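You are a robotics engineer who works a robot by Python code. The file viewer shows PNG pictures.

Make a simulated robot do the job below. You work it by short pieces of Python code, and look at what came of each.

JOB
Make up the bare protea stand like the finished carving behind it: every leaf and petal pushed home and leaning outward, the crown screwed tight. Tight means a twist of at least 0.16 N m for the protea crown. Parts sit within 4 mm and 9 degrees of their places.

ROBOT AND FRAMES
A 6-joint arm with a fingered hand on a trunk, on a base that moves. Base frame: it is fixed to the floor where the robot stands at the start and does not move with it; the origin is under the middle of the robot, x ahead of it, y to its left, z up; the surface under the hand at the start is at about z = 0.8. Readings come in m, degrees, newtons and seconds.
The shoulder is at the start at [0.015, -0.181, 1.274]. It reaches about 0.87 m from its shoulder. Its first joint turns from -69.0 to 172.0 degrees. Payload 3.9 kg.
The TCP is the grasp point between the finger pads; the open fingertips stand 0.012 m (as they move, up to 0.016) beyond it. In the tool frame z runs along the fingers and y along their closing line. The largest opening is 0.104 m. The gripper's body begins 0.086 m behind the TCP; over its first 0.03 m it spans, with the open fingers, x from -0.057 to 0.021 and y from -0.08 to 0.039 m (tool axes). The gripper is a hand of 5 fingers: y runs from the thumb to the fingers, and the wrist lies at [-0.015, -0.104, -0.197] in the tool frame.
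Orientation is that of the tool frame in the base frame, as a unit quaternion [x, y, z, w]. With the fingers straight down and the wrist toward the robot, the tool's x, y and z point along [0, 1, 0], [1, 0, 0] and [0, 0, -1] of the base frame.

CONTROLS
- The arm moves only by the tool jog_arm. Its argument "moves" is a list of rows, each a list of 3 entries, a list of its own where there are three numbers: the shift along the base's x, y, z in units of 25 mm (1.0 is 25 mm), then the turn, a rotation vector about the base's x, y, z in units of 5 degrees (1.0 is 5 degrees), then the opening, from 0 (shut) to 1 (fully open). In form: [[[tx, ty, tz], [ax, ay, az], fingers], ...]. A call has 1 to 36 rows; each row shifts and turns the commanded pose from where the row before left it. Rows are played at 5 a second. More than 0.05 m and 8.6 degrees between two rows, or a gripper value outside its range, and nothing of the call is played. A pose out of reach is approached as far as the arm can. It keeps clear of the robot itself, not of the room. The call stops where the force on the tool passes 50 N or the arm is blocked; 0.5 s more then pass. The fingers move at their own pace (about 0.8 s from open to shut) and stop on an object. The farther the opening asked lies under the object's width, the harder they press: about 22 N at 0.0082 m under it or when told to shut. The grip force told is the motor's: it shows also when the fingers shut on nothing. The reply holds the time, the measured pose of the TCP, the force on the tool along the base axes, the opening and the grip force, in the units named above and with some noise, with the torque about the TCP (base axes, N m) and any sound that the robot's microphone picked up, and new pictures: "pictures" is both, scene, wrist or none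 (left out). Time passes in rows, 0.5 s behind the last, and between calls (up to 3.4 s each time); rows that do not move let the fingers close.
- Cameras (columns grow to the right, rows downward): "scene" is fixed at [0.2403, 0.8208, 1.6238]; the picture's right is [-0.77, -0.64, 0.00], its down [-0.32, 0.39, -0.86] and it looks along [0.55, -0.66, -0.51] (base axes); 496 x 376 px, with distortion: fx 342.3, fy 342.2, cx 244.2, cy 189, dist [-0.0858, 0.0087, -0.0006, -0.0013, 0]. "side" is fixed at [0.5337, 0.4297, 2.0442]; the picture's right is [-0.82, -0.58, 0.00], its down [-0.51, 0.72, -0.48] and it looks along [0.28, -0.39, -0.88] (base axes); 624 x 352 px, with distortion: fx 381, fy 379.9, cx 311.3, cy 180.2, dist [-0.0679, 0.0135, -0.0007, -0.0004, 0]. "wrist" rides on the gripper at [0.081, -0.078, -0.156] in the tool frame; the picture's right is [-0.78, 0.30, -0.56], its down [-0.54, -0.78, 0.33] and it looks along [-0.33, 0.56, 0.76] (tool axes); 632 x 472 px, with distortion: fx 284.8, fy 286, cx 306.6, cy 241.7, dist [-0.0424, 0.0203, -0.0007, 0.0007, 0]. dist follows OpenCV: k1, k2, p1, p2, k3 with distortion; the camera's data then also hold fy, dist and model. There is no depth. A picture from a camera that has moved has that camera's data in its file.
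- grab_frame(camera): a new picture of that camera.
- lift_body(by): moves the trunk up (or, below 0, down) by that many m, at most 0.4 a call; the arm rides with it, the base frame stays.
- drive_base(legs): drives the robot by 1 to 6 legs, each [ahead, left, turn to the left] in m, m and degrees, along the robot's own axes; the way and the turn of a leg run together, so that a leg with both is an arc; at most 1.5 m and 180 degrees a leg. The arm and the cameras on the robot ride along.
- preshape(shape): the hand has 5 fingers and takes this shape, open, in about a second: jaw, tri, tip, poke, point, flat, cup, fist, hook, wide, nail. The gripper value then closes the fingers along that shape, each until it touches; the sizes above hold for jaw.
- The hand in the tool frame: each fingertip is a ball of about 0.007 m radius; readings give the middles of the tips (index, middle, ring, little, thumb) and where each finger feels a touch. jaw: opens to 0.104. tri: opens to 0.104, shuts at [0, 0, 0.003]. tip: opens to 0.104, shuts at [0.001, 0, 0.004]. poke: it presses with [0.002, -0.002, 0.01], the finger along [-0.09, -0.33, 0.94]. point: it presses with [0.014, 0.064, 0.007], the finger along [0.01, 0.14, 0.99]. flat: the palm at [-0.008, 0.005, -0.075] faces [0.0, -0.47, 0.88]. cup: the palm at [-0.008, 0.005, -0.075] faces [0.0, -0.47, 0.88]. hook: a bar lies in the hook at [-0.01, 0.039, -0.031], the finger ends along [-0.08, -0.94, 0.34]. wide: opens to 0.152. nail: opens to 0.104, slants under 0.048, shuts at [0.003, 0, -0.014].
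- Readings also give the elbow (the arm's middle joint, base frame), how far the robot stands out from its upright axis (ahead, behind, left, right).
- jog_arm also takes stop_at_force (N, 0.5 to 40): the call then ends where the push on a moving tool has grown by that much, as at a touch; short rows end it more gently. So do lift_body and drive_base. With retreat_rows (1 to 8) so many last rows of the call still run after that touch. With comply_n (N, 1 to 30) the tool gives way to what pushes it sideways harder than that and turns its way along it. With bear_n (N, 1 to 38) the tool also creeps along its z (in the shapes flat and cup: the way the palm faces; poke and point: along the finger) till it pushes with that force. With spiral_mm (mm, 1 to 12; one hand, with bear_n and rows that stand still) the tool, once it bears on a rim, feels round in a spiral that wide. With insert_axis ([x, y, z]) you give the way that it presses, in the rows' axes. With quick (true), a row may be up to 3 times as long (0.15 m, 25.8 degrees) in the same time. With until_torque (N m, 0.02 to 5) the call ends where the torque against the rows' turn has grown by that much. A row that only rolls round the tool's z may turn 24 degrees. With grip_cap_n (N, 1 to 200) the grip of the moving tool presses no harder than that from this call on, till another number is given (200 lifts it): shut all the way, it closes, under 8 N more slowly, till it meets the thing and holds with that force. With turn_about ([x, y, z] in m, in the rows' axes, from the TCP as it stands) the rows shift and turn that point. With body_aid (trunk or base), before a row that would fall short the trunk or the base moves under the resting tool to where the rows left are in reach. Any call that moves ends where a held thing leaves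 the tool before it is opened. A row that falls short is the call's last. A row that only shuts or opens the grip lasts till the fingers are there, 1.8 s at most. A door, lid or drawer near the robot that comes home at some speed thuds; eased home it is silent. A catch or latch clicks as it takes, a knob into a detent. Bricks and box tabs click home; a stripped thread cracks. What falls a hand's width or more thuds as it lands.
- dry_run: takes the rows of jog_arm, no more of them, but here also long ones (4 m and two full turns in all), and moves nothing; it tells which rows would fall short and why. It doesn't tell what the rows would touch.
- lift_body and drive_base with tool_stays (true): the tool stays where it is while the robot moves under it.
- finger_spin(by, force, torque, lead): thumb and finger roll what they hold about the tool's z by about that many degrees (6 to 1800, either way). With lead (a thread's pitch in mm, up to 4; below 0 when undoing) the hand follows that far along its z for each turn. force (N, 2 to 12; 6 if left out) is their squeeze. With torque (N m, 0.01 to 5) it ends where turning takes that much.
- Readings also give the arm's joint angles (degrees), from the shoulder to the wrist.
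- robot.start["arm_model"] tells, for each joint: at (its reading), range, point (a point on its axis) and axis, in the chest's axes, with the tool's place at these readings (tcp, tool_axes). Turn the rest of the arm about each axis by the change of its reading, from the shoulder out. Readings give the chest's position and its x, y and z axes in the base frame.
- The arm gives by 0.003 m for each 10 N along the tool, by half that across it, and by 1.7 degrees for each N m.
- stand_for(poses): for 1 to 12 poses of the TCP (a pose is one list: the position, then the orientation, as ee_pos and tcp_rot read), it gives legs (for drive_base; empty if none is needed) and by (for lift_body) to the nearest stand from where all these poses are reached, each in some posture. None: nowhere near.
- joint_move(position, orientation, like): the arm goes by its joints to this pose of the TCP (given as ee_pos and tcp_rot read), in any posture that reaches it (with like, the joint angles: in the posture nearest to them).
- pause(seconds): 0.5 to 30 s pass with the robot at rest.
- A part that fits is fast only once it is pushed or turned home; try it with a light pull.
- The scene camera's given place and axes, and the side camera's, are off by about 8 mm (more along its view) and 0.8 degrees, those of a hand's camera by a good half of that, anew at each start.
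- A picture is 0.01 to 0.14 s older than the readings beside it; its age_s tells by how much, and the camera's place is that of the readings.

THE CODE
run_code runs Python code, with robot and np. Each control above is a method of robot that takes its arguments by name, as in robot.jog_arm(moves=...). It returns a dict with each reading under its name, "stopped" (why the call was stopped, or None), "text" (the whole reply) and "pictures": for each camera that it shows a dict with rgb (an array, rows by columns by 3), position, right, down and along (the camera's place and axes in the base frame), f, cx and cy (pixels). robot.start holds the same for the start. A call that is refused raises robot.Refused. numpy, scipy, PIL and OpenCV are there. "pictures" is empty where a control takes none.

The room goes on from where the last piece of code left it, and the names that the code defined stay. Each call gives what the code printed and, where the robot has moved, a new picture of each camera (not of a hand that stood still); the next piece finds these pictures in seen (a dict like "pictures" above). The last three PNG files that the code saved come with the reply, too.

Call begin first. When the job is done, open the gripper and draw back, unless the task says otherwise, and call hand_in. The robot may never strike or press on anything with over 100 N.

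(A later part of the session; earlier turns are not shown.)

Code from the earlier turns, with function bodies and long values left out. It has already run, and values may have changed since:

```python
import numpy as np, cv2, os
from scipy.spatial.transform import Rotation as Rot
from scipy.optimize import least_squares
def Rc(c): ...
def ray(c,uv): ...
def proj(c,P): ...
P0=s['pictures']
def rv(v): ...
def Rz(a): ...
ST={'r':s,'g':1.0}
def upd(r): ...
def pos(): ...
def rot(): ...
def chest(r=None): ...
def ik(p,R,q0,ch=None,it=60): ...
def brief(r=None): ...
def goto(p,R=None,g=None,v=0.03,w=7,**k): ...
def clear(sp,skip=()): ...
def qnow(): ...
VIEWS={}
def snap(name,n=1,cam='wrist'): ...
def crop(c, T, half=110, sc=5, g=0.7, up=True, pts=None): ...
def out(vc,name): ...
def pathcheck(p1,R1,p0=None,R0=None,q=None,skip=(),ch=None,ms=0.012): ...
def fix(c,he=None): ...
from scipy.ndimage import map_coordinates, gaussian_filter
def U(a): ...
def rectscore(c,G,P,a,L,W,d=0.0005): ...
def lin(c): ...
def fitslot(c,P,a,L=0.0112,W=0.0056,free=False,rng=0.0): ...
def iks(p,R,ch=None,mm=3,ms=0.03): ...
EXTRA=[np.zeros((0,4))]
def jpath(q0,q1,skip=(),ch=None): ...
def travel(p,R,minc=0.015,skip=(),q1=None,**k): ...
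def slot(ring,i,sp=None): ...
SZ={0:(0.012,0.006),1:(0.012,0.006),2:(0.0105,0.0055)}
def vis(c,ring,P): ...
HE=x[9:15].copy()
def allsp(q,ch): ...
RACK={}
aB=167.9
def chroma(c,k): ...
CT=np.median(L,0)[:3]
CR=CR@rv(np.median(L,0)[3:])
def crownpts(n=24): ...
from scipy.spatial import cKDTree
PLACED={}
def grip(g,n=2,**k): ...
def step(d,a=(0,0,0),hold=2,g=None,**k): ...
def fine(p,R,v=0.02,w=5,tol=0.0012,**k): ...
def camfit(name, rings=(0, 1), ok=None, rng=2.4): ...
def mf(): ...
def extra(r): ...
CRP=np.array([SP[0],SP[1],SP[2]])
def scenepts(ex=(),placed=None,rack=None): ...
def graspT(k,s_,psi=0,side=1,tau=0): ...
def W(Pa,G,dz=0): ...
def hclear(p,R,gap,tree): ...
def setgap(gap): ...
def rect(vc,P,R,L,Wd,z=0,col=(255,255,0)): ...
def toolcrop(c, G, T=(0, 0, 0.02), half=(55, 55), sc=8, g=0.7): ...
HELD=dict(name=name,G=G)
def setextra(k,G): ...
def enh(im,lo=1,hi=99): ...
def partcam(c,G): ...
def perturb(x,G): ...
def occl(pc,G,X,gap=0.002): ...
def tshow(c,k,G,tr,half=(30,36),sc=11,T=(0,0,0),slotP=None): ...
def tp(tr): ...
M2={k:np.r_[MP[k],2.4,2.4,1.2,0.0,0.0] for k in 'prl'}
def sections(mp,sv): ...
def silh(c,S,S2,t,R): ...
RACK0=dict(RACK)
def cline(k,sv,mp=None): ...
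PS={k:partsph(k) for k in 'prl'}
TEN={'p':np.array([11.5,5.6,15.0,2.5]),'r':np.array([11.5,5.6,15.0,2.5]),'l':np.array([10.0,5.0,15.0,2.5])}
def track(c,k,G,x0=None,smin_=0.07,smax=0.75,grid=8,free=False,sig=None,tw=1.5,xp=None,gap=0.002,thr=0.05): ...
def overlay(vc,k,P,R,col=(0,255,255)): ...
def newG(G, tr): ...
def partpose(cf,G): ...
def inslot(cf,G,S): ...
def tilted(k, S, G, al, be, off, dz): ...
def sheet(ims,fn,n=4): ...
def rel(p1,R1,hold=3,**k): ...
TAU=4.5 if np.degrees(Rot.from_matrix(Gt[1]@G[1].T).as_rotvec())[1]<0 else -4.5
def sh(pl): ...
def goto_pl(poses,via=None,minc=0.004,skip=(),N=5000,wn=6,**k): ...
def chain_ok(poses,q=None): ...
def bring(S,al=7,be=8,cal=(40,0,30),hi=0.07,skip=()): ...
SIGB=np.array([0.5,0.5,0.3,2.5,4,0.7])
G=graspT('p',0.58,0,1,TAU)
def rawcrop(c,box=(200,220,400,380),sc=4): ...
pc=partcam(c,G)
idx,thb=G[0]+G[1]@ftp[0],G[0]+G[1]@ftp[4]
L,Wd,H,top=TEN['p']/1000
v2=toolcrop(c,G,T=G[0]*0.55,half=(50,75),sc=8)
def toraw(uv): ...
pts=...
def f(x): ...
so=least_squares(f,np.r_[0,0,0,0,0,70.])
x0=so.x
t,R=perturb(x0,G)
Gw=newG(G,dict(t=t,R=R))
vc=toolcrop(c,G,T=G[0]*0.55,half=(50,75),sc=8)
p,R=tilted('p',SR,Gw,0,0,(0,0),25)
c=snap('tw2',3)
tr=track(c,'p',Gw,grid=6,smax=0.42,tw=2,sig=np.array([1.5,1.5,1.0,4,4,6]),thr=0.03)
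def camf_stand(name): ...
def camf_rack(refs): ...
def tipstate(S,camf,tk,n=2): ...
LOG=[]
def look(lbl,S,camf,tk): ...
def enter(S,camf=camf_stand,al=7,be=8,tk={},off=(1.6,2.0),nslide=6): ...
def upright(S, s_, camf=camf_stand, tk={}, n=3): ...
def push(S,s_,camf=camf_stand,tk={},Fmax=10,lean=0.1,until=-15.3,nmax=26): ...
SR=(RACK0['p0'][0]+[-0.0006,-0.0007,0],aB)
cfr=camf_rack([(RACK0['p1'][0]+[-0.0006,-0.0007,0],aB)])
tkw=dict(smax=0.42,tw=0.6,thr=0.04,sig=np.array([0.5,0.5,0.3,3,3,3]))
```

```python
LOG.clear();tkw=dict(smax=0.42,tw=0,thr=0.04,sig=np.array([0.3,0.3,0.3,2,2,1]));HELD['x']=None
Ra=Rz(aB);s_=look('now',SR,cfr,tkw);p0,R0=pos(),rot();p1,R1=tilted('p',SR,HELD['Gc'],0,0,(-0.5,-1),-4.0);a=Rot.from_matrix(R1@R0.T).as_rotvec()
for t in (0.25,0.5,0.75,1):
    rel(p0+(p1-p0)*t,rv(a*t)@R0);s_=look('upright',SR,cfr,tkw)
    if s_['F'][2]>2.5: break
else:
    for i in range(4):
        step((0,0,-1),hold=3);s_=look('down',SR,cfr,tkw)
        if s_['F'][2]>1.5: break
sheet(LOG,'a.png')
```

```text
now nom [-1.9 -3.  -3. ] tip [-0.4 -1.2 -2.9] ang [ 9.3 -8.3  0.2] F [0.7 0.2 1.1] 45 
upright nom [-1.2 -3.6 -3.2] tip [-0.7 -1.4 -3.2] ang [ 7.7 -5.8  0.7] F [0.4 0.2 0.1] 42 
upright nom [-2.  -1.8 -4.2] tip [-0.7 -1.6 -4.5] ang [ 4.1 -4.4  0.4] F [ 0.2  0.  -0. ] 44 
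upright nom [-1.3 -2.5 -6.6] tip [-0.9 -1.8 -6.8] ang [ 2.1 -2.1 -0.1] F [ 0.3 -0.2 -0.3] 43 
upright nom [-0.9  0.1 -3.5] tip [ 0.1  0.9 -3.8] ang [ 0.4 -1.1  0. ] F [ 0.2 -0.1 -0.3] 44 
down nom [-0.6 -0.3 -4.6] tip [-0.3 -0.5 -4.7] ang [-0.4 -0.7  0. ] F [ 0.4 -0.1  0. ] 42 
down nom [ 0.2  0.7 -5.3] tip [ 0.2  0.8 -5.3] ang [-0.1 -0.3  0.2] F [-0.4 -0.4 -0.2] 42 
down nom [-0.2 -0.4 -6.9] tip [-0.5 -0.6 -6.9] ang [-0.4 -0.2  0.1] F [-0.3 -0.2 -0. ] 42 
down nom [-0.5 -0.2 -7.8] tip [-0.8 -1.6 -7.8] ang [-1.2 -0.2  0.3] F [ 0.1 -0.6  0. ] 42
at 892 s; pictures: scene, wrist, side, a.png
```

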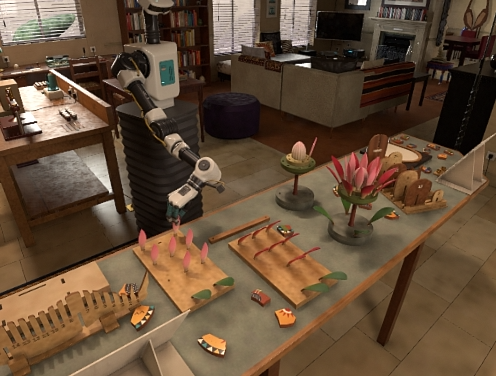

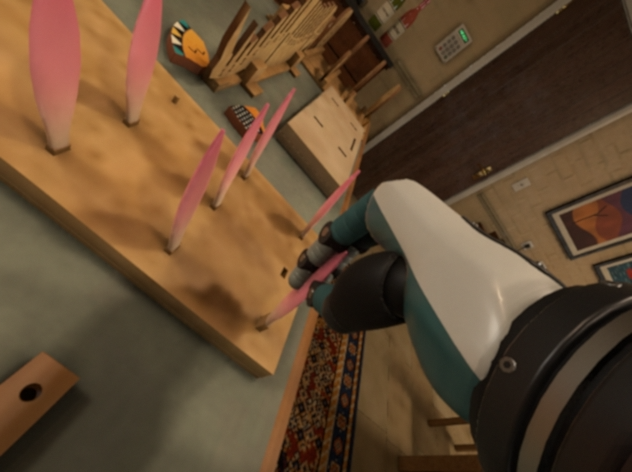

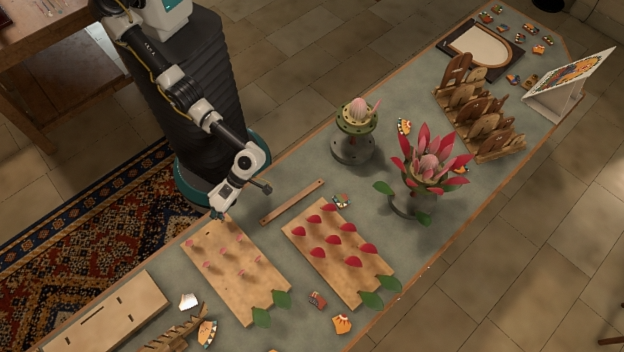

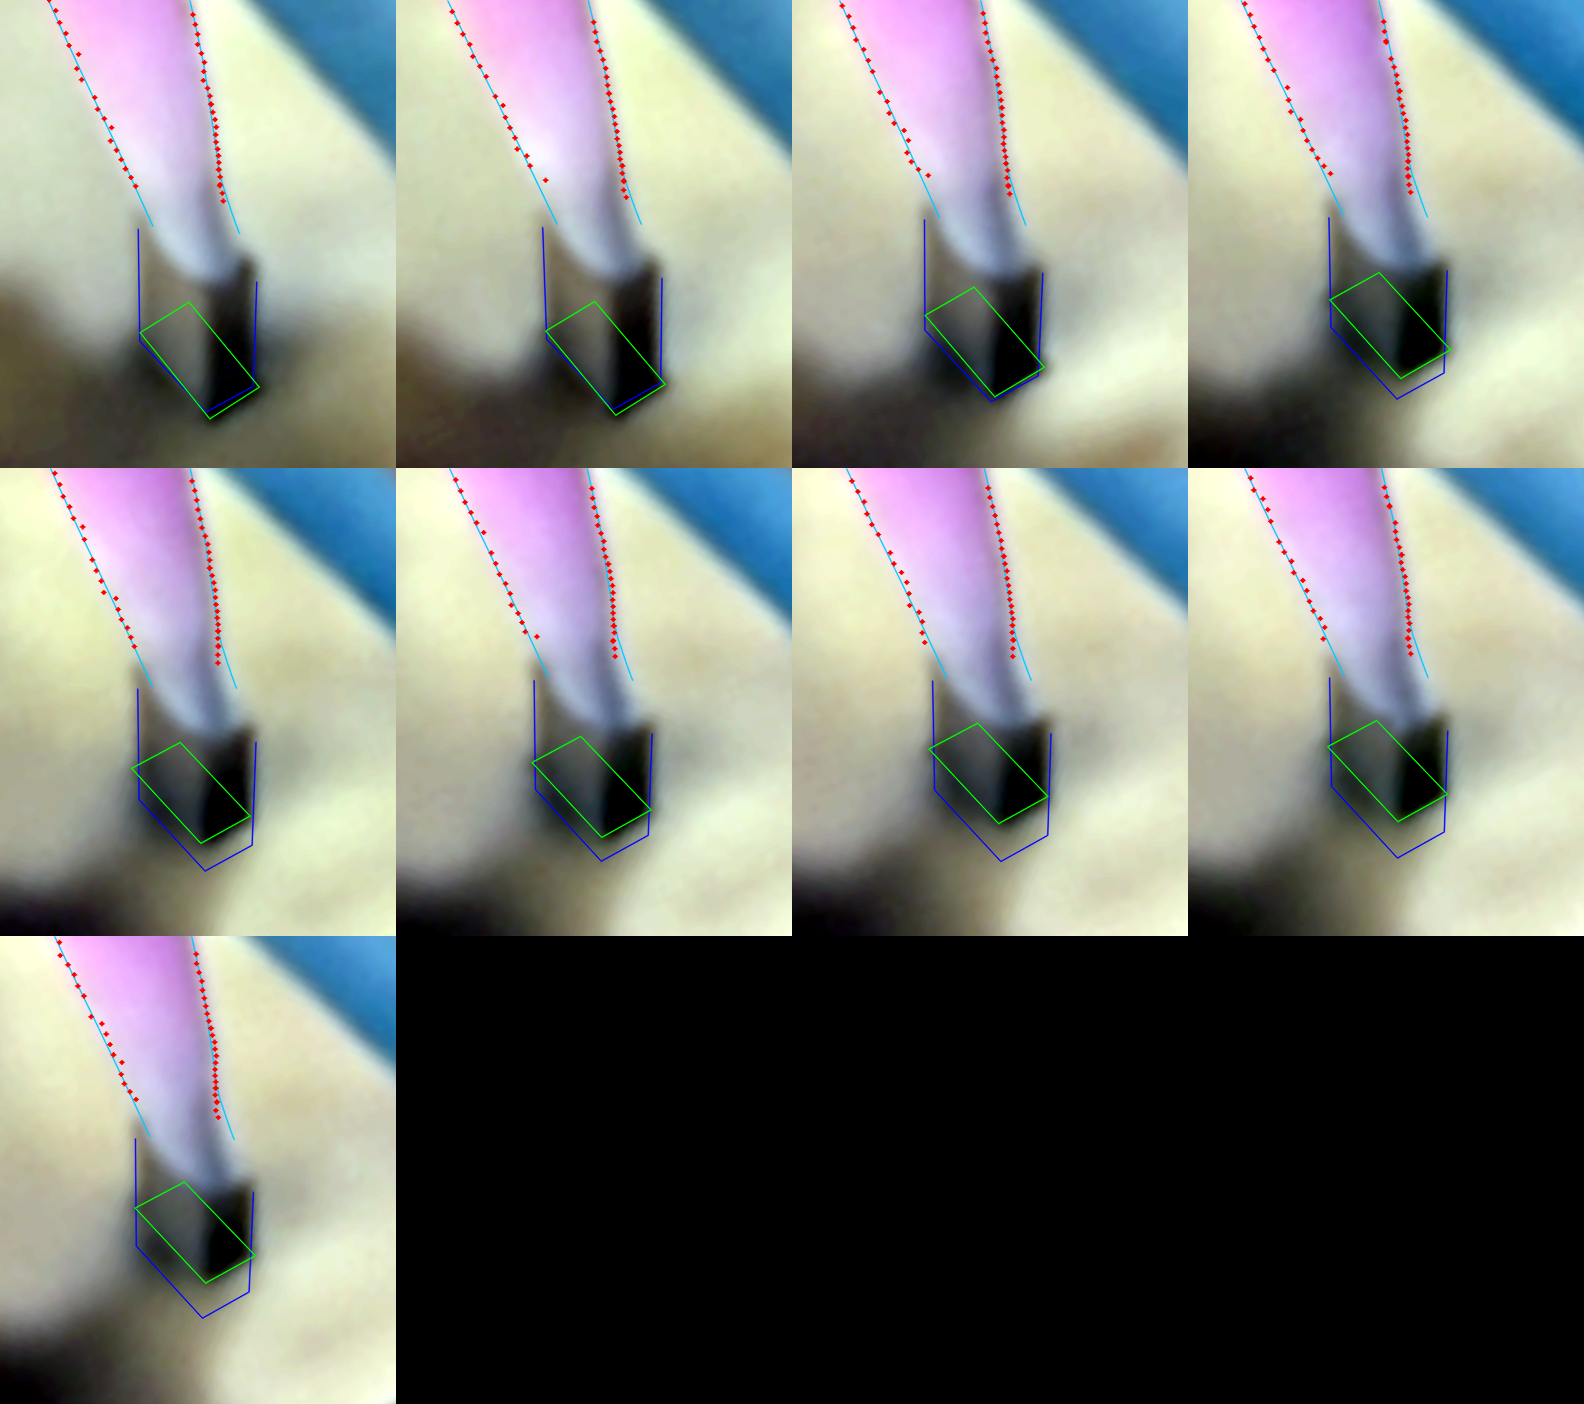

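```python
for i in range(9):
    step((0,0,-1.3),hold=3);s_=look('down',SR,cfr,tkw)
    if s_['F'][2]>1.2: break
for g in (0.05,0.12,0.25,0.42): grip(g,2);print(g,mf(),ST['r'].get('touch'))
R=rot();goto(pos()+[0,0,0.075],v=0.008,stop_at_force=3);step((0,0,0),hold=2);brief()
RACK['p1']=[SR[0],aB];EXTRA[0]=np.zeros((0,4))
c=fix(snap('t',2));vc=crop(c,SR[0]+[0,0,0.05],80,6);overlay(vc,'p',SR[0],Rz(aB));out(vc,'a.png')
```

```text
down nom [ 0.1  1.  -7.8] tip [ 0.4  0.7 -8. ] ang [-0.5 -0.7 -0.1] F [-0.3 -0.6  0.1] 42 
down nom [-0.3 -0.1 -9.7] tip [ 0.  -0.4 -9.9] ang [-0.5 -0.7  0.1] F [-0.1 -0.2  0.7] 42 
down nom [ -0.8  -1.  -11.4] tip [ -0.5  -0.9 -11.6] ang [-0.1 -0.6  0.2] F [-0.2 -0.1 -0.1] 42 
down nom [ -0.2  -0.1 -12.2] tip [ -0.4  -0.7 -12.3] ang [-0.6 -0.4  0.3] F [-0.4 -0.2  0.8] 42 
down nom [  0.    0.3 -12.4] tip [  0.1   0.5 -12.5] ang [ 0.  -0.7  0.4] F [-0.3  0.2  0.2] 42 
down nom [ -0.2  -0.8 -14.8] tip [ -0.1  -0.2 -14.9] ang [ 0.2 -0.7 -0. ] F [-0.2 -0.   0.2] 42 
down nom [ -0.3  -0.9 -16. ] tip [ -0.8  -1.8 -16. ] ang [-0.8 -0.4  0.6] F [-0.7 -0.2  1. ] 41 
down nom [ -0.2  -1.3 -16.2] tip [ -0.8  -1.6 -16.3] ang [-0.4 -0.5  0.6] F [-0.5 -0.1  2.7] 41 
0.05 [2.36 0.18 2.9 ] [[0.0063, 0.0085, 0.0028], None, None, None, [0.0057, -0.0134, 0.0045]]
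0.12 [ 2.41 -0.14  1.17] [None, None, None, None, [0.005, -0.0145, 0.0037]]
0.25 [ 0.52 -0.07  0.1 ] None
0.42 [0.27 0.13 0.05] None
t 907.4 p [1.0642 0.1946 0.9576] F [0.6, 0.2, -0.1] T [0.03, -0.06, -0.06] gap 0.0435 gf 0.0 q [40.0, 5.0, 0.0, 47.9, -47.2, -96.4, 87.5]
at 907 s; pictures: scene, wrist, side, a.png
```

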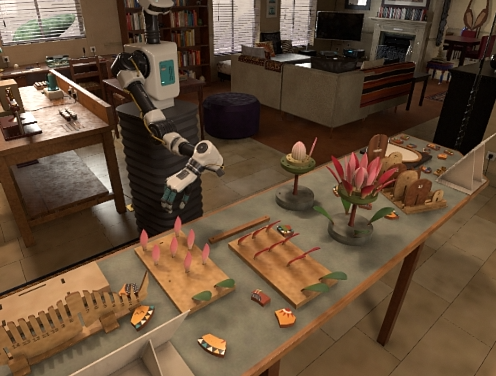

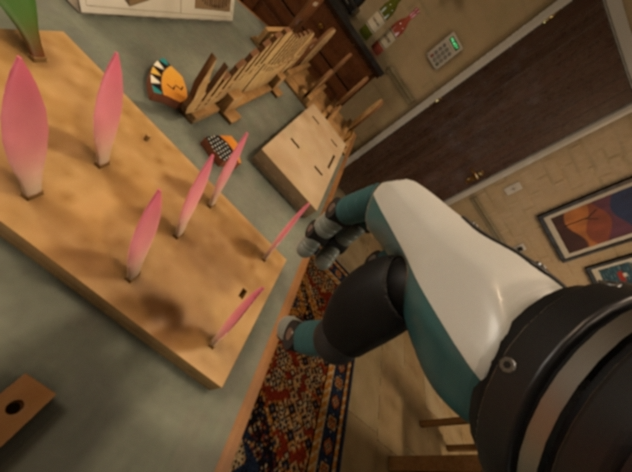

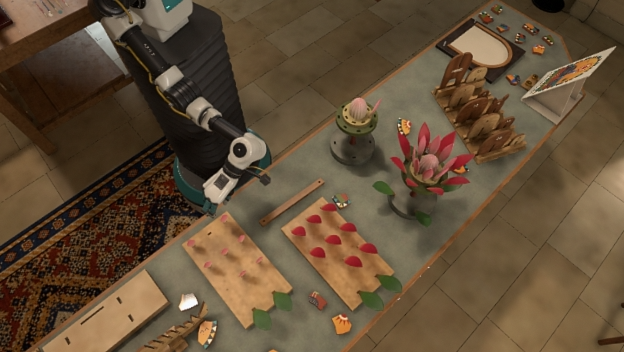

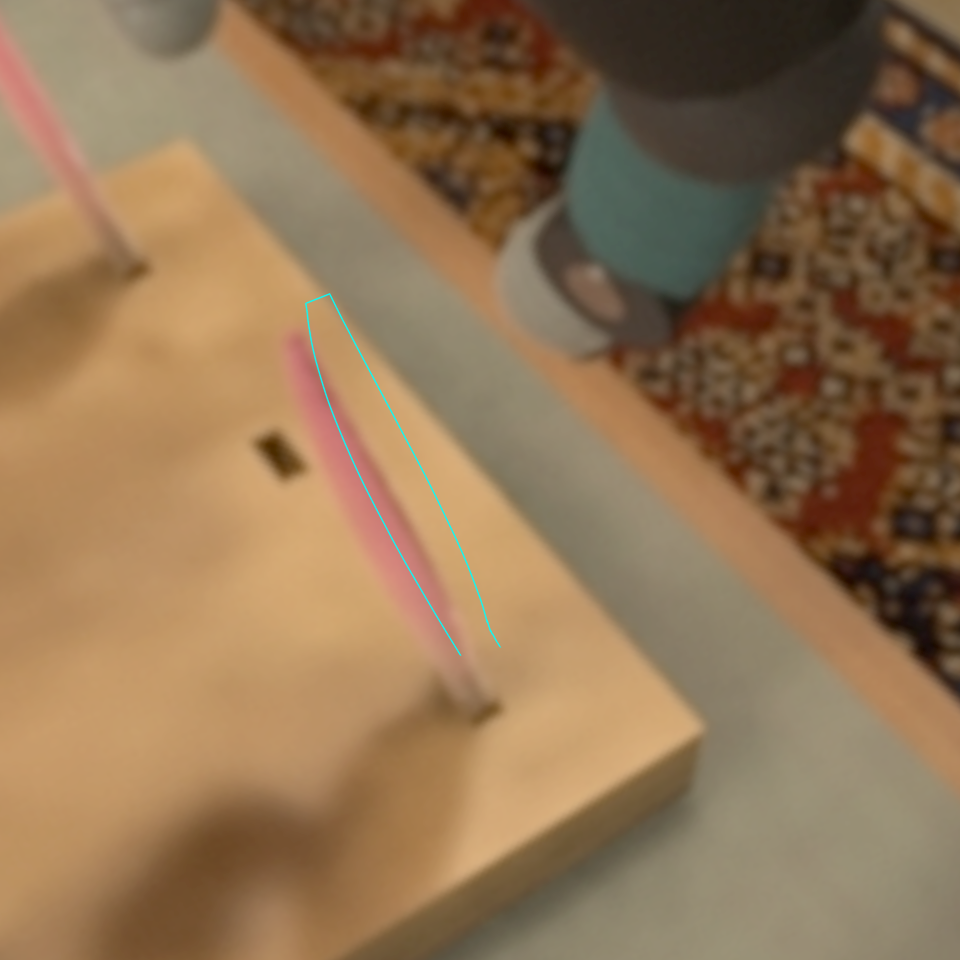

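```python
print(VIEWS['t']['position'],VIEWS['t']['age_s']);upd(robot.pause(seconds=1));brief()
c=fix(snap('t',2));print(c['position']);vc=crop(c,SR[0]+[-0.05,0.05,0.05],140,4)
for n_,(P,a) in RACK.items():
    if n_[0]=='p': overlay(vc,'p',P,Rz(a))
out(vc,'a.png')
a=P0['side']['rgb'][190:340,170:320];b=robot.grab_frame(camera='side')['pictures']['side']['rgb'][190:340,170:320]
out(cv2.resize(np.hstack([a,b,np.clip(np.abs(a.astype(int)-b)*3,0,255).astype(np.uint8)]),None,fx=3.4,fy=3.4),'b.png')
```

```text
[0.957  0.0892 1.0736] 0.103
t 908.4 p [1.0647 0.1966 0.9576] F [-0.7, -1.3, 0.8] T [-0.01, -0.01, -0.04] gap 0.0435 gf 0.0 q [40.0, 5.1, 0.0, 48.2, -47.2, -96.5, 87.4]  
[0.9576 0.0837 1.0781]
at 908 s; pictures: scene, wrist, side, a.png, b.png
```

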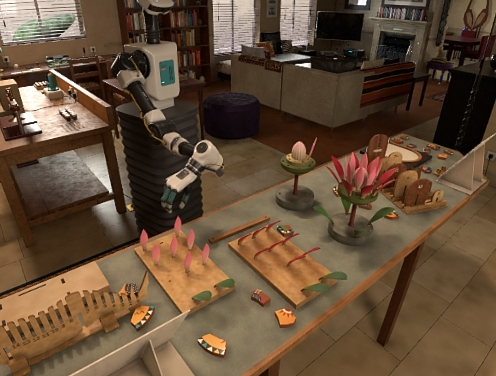

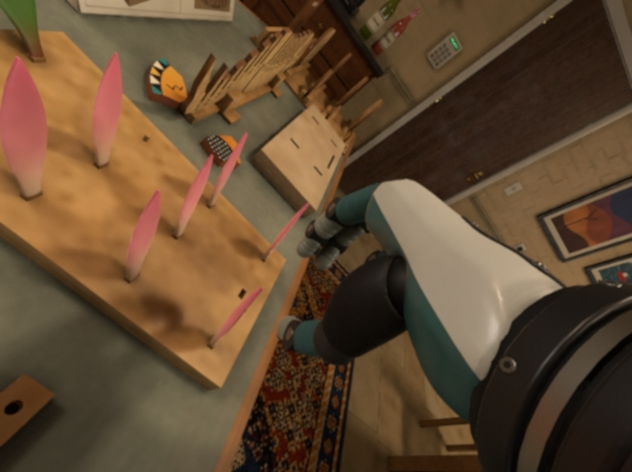

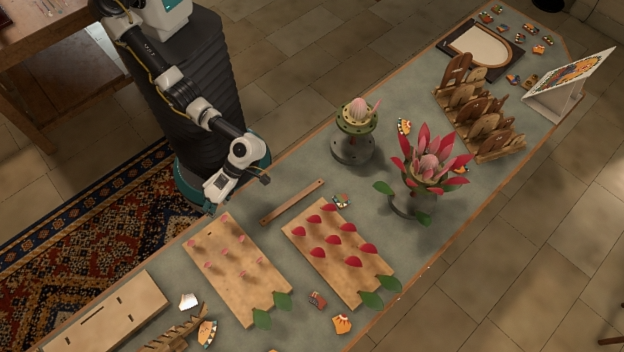

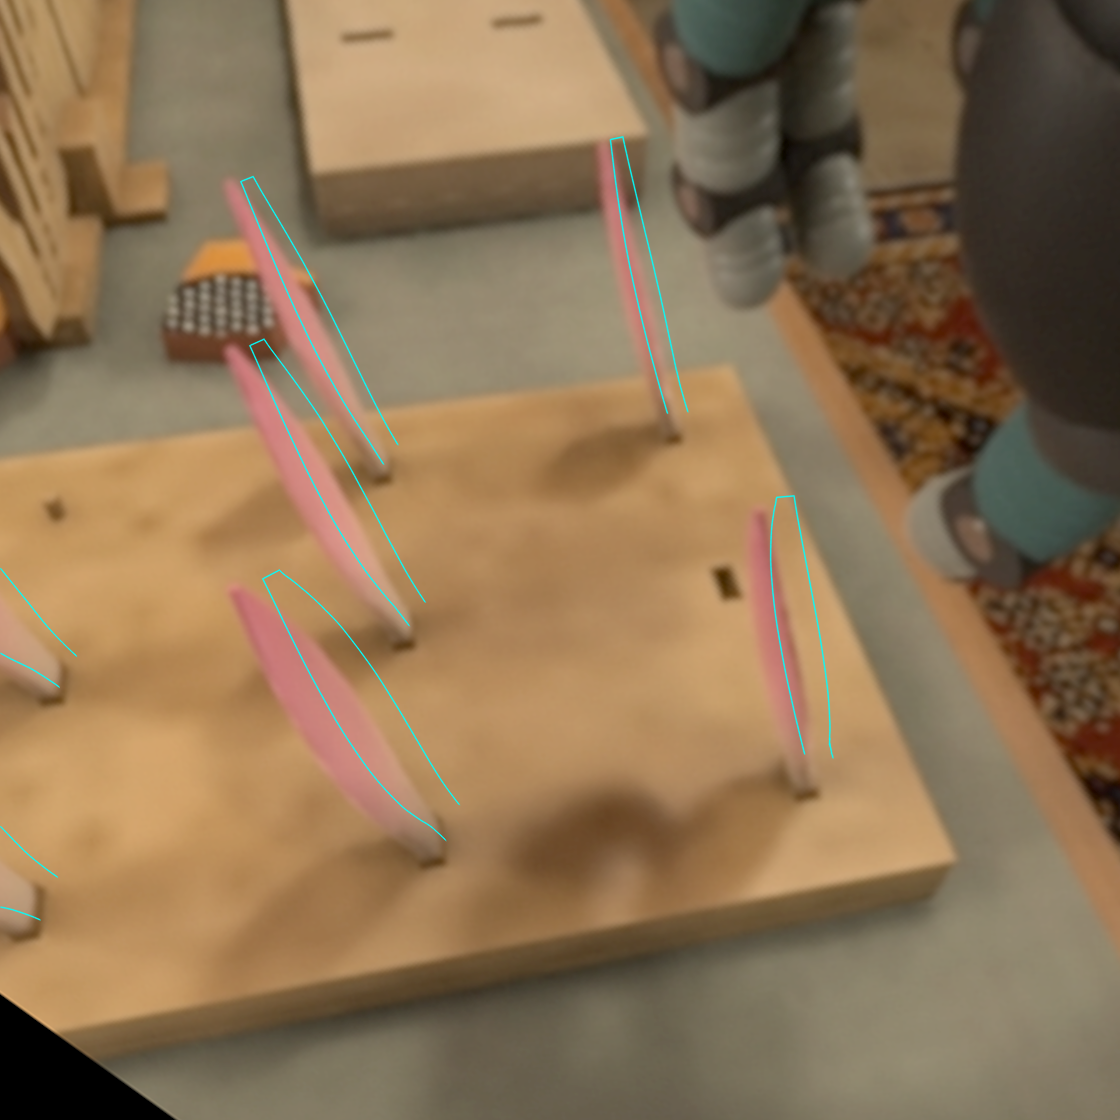

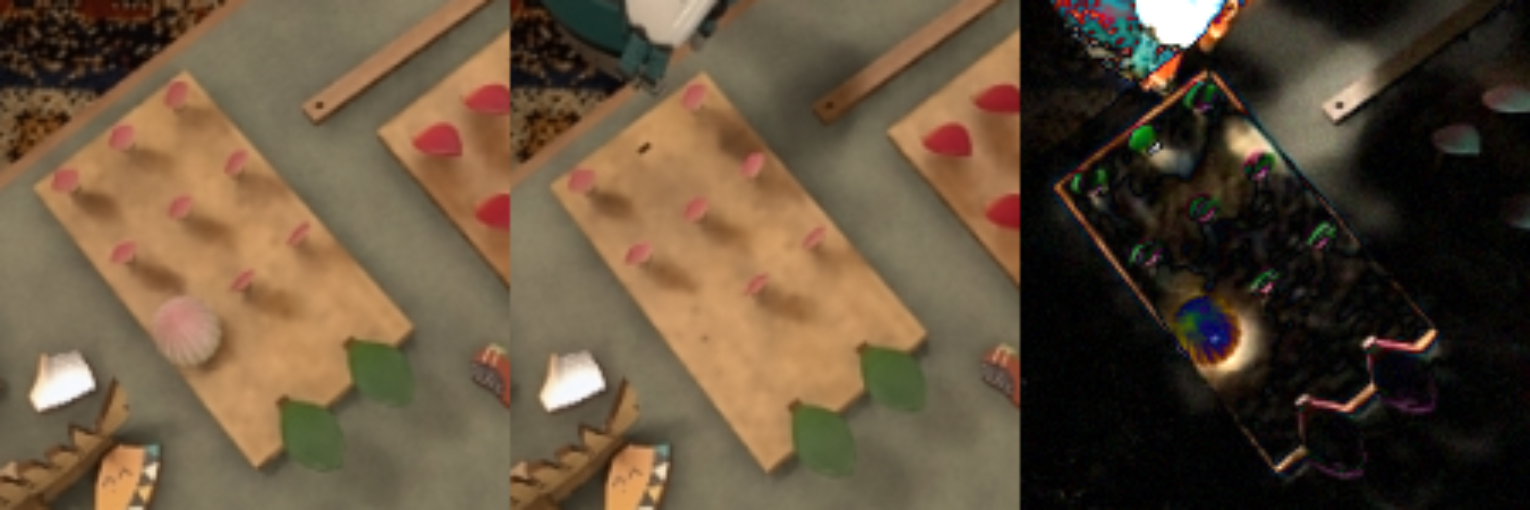

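```python
def plan(p,R,minc=0.015,skip=(),q1=None):
    q0=qnow();c0=clear(allsp(q0,chest()),skip)[0];minc=min(minc,c0-0.003)
    cands=[q1] if q1 is not None else sorted(iks(p,R),key=lambda q:np.abs(q-q0).sum())
    for q in cands:
        P,cl=jpath(q0,q,skip)
        if P and cl[0]>minc: return P
        for up0,up1 in [(0,0.05),(0.05,0),(0.05,0.05),(0.1,0.1),(0,0.1),(0.1,0),(0.15,0.15),(0.2,0),(0.2,0.05),(0.15,0.05)]:
            qa,oa=ik(pos()+[0,0,up0],rot(),q0);qb,ob=ik(p+[0,0,up1],R,q)
            if not(oa and ob): continue
            segs=[jpath(a,b,skip) for a,b in ((q0,qa),(qa,qb),(qb,q)) if np.abs(a-b).max()>1.5]
            if all(P and cl[0]>minc for P,cl in segs): return sum([P[(1 if j else 0):] for j,(P,cl) in enumerate(segs)],[])
    return None
def locate(c,k,G,rng=9,gap=0.02):
    # shift of a standing part against the tool pose G (part frame), by a grid search on its outline
    pc=partcam(c,G);sv=np.linspace(0.1,0.97,36);X,uv,nr,wd,j=silh(pc,sections(M2[k],sv),sections(M2[k],sv+0.004),np.zeros(3),np.eye(3));w=~occl(pc,G,X,gap)
    Gc=gaussian_filter(chroma(c,k),0.6);best=(-9,0,0)
    for a in np.arange(-rng,rng+.1,0.7):
        for b in np.arange(-rng,rng+.1,0.7):
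            u=proj(pc,X[w]+[a/1000,b/1000,0]);g=map_coordinates(Gc,(u-1.2*nr[w]).T[::-1],order=1)-map_coordinates(Gc,(u+1.2*nr[w]).T[::-1],order=1);best=max(best,(np.clip(g,-0.2,0.2).mean(),a,b))
    x0=np.r_[best[1],best[2],0,0,0,0];tr=track(c,k,G,x0=x0,xp=x0,grid=0,tw=0,smin_=0.1,smax=0.97,gap=gap,sig=np.array([2,2,0.3,0.3,0.3,1.0]));tr['score']=best[0];return tr
def rackof(n): return 'B' if n[0]=='p' or n in('l0','l1') else 'A'
GF=8
def pick(name,G,gap=0.018,back=0.065,up=0.05,lift=0.15):
    global HELD
    k=name[0];pg,Rg=W(RACK[name],G);pre=pg-back*Rg[:,2];Ra=Rz(RACK[name][1])
    grip(setgap(gap),1)
    pl=goto_pl([(pre+[0,0,up],Rg),(pg,Rg),(pg+[0,0,lift],Rg)])
    travel(pre+[0,0,up],Rg,minc=0.0);assert chain_ok([(pre,Rg),(pg,Rg),(pg+[0,0,lift],Rg)])>0.5
    fine(pre,Rg,stop_at_force=3);Gp=(G[0]-back*G[1][:,2],G[1]);c=snap('pk0',2);tr=locate(c,k,Gp,gap=gap);print('pre',round(tr['score'],2),end=' ');tp(tr);assert tr['score']>0.06
    ims=[tshow(c,k,Gp,tr,half=(40,55),sc=6,T=G[0]*0.8)];d=Ra@np.r_[tr['x'][:2],0]/1000
    for n_ in RACK:
        if rackof(n_)==rackof(name): RACK[n_]=[RACK[n_][0]+d,RACK[n_][1]]
    if np.linalg.norm(d)>0.001: step(d*1000,hold=1)
    fine(pg+d,Rg,v=0.012,stop_at_force=2.5)
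    c=snap('pk',2);tr=track(c,k,G,grid=0,tw=0,gap=gap,sig=np.array([2,2,0.5,0.5,0.5,0.7]));print('at',end=' ');tp(tr)
    ims.append(tshow(c,k,G,tr,half=(40,55),sc=6,T=G[0]*0.4))
    d=Ra@np.r_[tr['x'][:2]+[0.6,0],0]
    if 0.8<np.linalg.norm(d)<4 and tr['n']>20: step(d*0.8,hold=2)
    grip(0.08,1,grip_cap_n=GF);grip(0.0,6);print('grip',ST['r']['grasp_force'],mf(),ST['r'].get('touch'))
    assert sum(t is not None for t in ST['r']['touch'])>=3
    r=goto(pos()+[0,0,0.024],v=0.004,stop_at_force=3)
    if r['stopped']: raise RuntimeError('stuck')
    step((0,0,0),hold=3);HELD=dict(name=name,G=G,k=k,rk=RACK.pop(name));setextra(k,G);print('out',ST['r'].get('touch'))
    c=snap('pk2',2);tr=track(c,k,G,grid=5,tw=0);print('lifted',end=' ');tp(tr);ims.append(tshow(c,k,G,tr,half=(40,55),sc=6,T=G[0]*0.4))
    HELD['up']=pg+[0,0,lift];return ims
for n_ in RACK:
    if rackof(n_)=='B': RACK[n_]=[RACK[n_][0]+0.004*U(aB),RACK[n_][1]]
goto(pos()+[0,0,0.05])
G=graspT('p',0.54,0,1,TAU)
ims=pick('p1',G);out(np.hstack(ims),'a.png')
for i in range(3): upd(robot.pause(seconds=1.5));print(ST['r']['grasp_force'],ST['r']['touch']);tp(track(snap('t',2),'p',G,grid=5,tw=0))
```

```text
base [   1.6035   -0.1947 -177.4   ] 1.349 S 22.0
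pre 0.1 x [ 3.3  3.7  0.   0.   0.2 -0.1] tip [2.91 3.71 0.09] ten [11.5  5.8 16.3  2.5] 56 0 0.1
at x [-0.5  1.2 -0.  -0.   0.1  0.2] tip [-0.61  1.13 -0.01] ten [11.5  5.8 16.3  2.5] 32 0 0.19
grip 8.1 [ 2.1  -0.49  0.17] [[0.008, 0.0026, 0.002], [-0.0067, 0.0021, 0.0016], None, None, [0.0015, -0.0025, 0.0023]]
out [[0.0083, 0.0034, 0.0015], [-0.0069, 0.0033, 0.0015], None, None, [0.0008, -0.0018, 0.0033]]
lifted x [ 1.2  0.6  0.   2.5  3.4 -0.3] tip [-3.32  4.04  1.16] ten [11.5  5.8 16.3  2.5] 35 0 0.09
8.3 [[0.0077, 0.0026, 0.0018], [-0.0069, 0.0026, 0.0022], None, None, [0.0011, -0.0022, 0.0023]]
x [ 1.1  0.6  0.   2.3  3.2 -0.7] tip [-3.16  3.84  1.09] ten [11.5  5.8 16.3  2.5] 35 0 0.1
8.5 [[0.0077, 0.0048, 0.0031], [-0.0078, 0.0036, 0.002], None, None, [0.0012, -0.0014, 0.002]]
x [ 0.9  0.8 -0.1  2.5  2.8  0. ] tip [-2.81  4.19  0.84] ten [11.5  5.8 16.3  2.5] 36 0 0.1
7.8 [[0.008, 0.0048, 0.0026], [-0.0091, 0.003, 0.0022], None, None, [0.001, -0.0025, 0.0021]]
x [ 0.9  0.8 -0.   2.4  2.6 -0.4] tip [-2.53  4.05  0.8 ] ten [11.5  5.8 16.3  2.5] 36 0 0.13
at 935 s; pictures: scene, wrist, side, a.png
```

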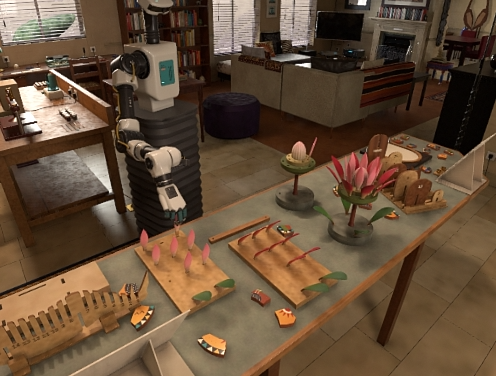

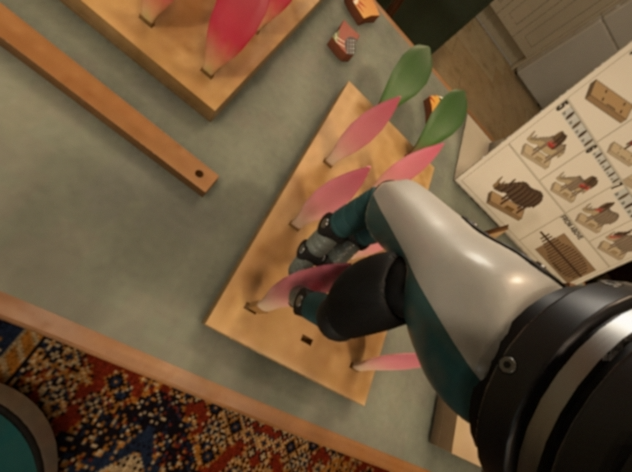

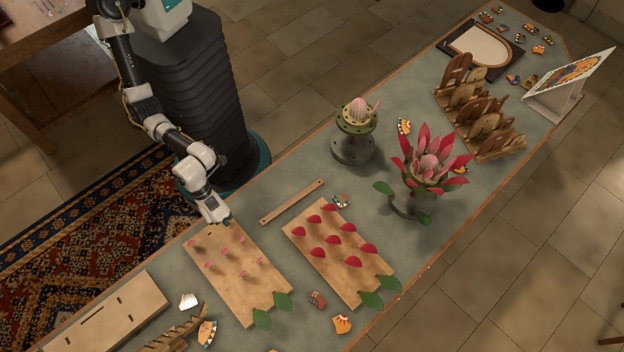

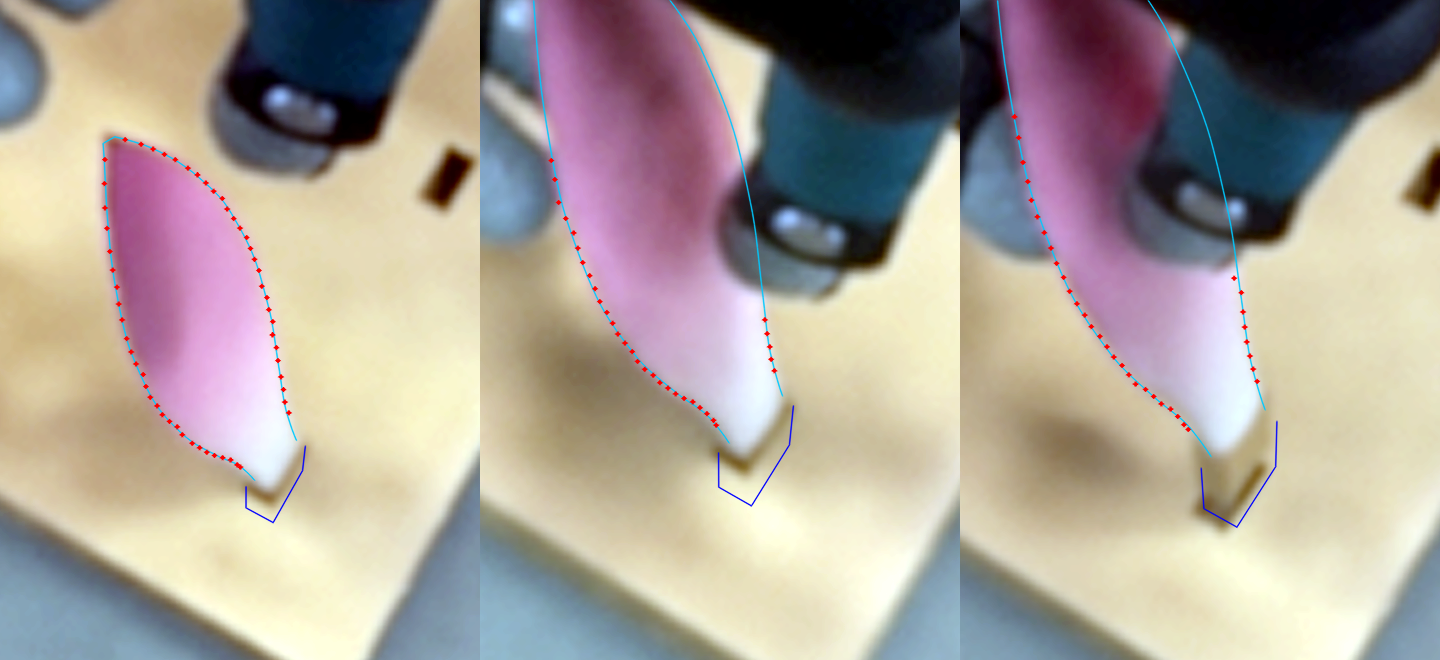

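```python
def liftout():
    goto(HELD['up'],v=0.015);print('up',ST['r'].get('touch'))
liftout();SL=slot(0,3);im=bring(SL);print(ST['r']['touch']);out(im,'a.png')
```

```text
up [[0.0082, 0.0025, 0.0022], [-0.0074, 0.0016, 0.0023], None, None, [0.0, -0.0021, 0.0019]]
base [   1.5701   -0.5149 -158.6   ] 1.346 S 22.0
margin 19.978341155766316
cal x [ 0.5  1.  -0.   0.2 -2.1 -1. ] tip [ 3.36  1.45 -0.55] ten [11.5  5.8 16.3  2.5] 35 19 0.21
bias x [ 0.4 -0.3  0.1  1.4  1.5  0.3] tip [-1.61  1.46  0.52] ten [11.5  5.8 16.3  2.5] 35 0 0.14
[[0.0075, 0.0031, 0.0029], [-0.0068, 0.0032, 0.002], None, None, [0.0011, -0.0022, 0.0009]]
at 948 s; pictures: scene, wrist, side, a.png
```

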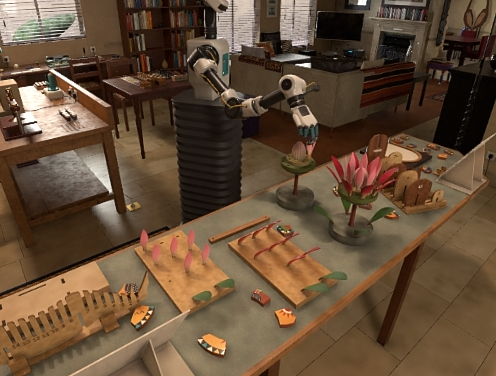

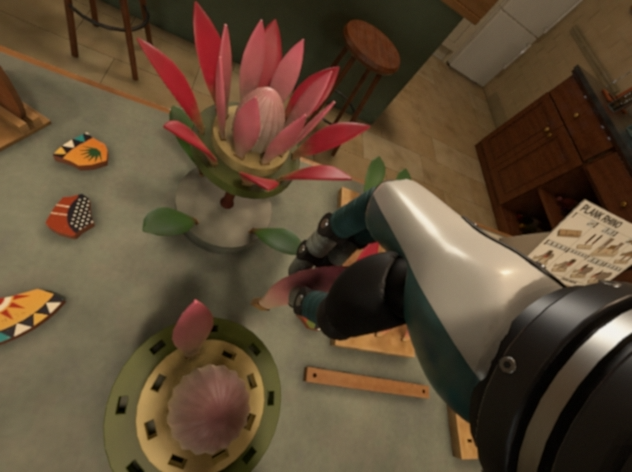

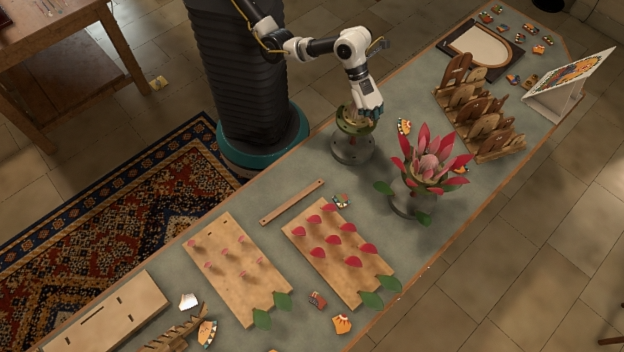

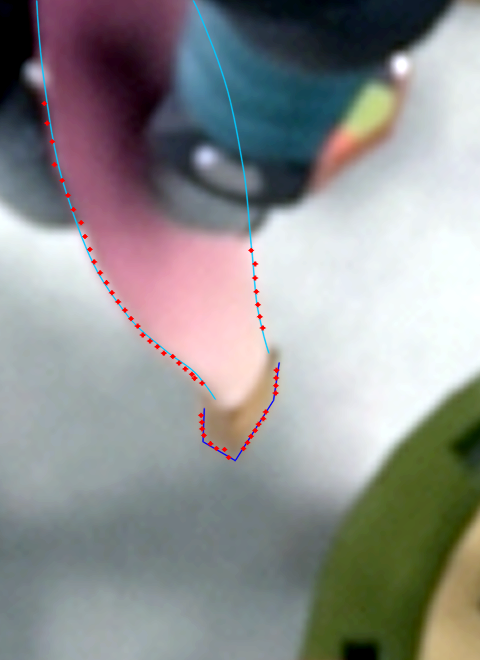

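```python
def camfit(name,rings=(0,1),ok=None,rng=6):
    c0=VIEWS[name];c=fix(c0);G_=lin(c);C=c['position']
    occ=[crownpts(36)+CRP]+[PS[n[0]]@Rz(a).T+P for n,(P,a) in PLACED.items()]
    if len(EXTRA[0]):
        P,Rp=partpose(c,HELD.get('Gc',HELD['G']));occ.append(np.vstack([PS[HELD['k']],[[0,y,-z] for y in(-0.004,0.004) for z in (0,0.005,0.01,0.015)]])@Rp.T+P)
    tree=cKDTree(np.vstack(occ));fs=[]
    for r in rings:
        for i in range(8 if r<2 else 4):
            P,a=slot(r,i)
            if any(np.linalg.norm(P-Q)<0.002 for Q,_ in PLACED.values()) or not vis(c,r,P): continue
            d=(C-P)/np.linalg.norm(C-P)
            if tree.query(P+np.arange(0.004,0.14,0.003)[:,None]*d)[0].min()<0.0065: continue
            fs.append((r,i,P,a))
    if not fs: return c,[],np.zeros((0,2))
    g=np.arange(-rng,rng+.01,1.0);Gs=gaussian_filter(G_,0.7)
    _,a0,b0=max((sum(min(rectscore(c,Gs,P+[a/1000,b/1000,0],an,*SZ[r],d=0.001),25) for r,i,P,an in fs),a,b) for a in g for b in g)
    o=[]
    for r,i,P,an in fs:
        Q=P+[a0/1000,b0/1000,0];xx,scv=fitslot(c,Q,an,*SZ[r],rng=1.2)
        if scv>3.5 and np.abs(xx).max()<2.5: o.append((name,r,i,proj(c,Q+np.r_[xx,0]/1000)[0]))
    if not o: return c,[],np.zeros((0,2))
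    R=Rc(c0);x0=np.r_[R.T@(np.array(c0['r']['ee_pos'])+R@CR.T@CT-c0['position'])*0.6,0,0,0]
    f=lambda x:np.r_[np.concatenate([(proj(fix(c0,HE+x),slot(r,i)[0])[0]-uv)/0.2 for k,r,i,uv in o]),(x[:3]-x0[:3])/0.0008,x[3:]/0.002]
    so=least_squares(f,np.r_[-R.T@np.array([a0,b0,0])/1000,0,0,0],x_scale=0.001,loss='cauchy',f_scale=2);return fix(c0,HE+so.x),o,so.fun[:-6].reshape(-1,2)*0.2
def camf_stand(name):
    cf,o,e=camfit(name,rings=(0,1,2) if HELD['k']=='l' else (0,1));HELD['nf']=len(o);return cf
def look(lbl,S,camf=None,tk={}):
    s_=tipstate(S,camf or camf_stand,tk);print(lbl,'nom',np.round(s_['nom'],1),'tip',np.round(s_['tip'],1),'ang',np.round(s_['ang'],1),'F',np.round(s_['F'],1),s_['tr']['n'],HELD.get('nf'),extra(ST['r']) or '')
    LOG.append(tshow(s_['c'],HELD['k'],HELD['Gc'],s_['tr'],half=(22,26),sc=9,slotP=s_['sp']));return s_
s_=enter(SL,camf_stand);sheet(LOG[-12:],'a.png')
```

```text
above nom [2.1 0.7 5.2] tip [-3.6  1.   5.9] ang [ 7.8 -3.   0.4] F [-0.2 -0.3 -0.2] 35 8 
above nom [6.1 1.7 6. ] tip [0.4 2.1 6.6] ang [ 8.3 -2.8  0. ] F [-0.  -0.2 -0.2] 35 7 
above nom [7.1 1.5 6.2] tip [1.5 2.  6.9] ang [ 8.2 -2.8  0.1] F [ 0.1 -0.1 -0.2] 35 6 
down nom [6.8 2.  1.3] tip [1.1 2.4 1.9] ang [ 8.3 -3.   0.3] F [-0.1  0.3  0.2] 35 6 
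down nom [7.  1.5 0.3] tip [1.2 2.2 1.1] ang [ 8.6 -2.9  0.2] F [0.3 0.1 1.2] 36 6 
slide nom [5.9 1.3 0.3] tip [1.1 2.1 0.9] ang [ 9.  -3.8  0.2] F [ 0.1 -0.3  1. ] 35 7 
slide nom [4.6 0.4 0.2] tip [0.8 2.6 1. ] ang [10.  -4.5  0.3] F [0.1 0.  0.8] 34 8 
slide nom [ 3.9 -0.1 -0.2] tip [0.9 2.6 0.5] ang [10.2 -5.   0.1] F [0.2 0.1 1.6] 34 8 
slide nom [ 2.8 -0.3 -0. ] tip [0.8 2.5 0.7] ang [10.4 -5.6  0.1] F [0.  0.  0.9] 34 8 
slide nom [ 1.6 -1.6 -0.3] tip [0.5 2.7 0.6] ang [11.5 -6.5  0.2] F [0.3 0.  0.7] 34 8 
slide nom [ 1.2 -3.1 -0.8] tip [0.2 3.2 0.7] ang [13.2 -6.5  0.3] F [-0.1 -0.1  1.8] 36 8
at 965 s; pictures: scene, wrist, side, a.png
```

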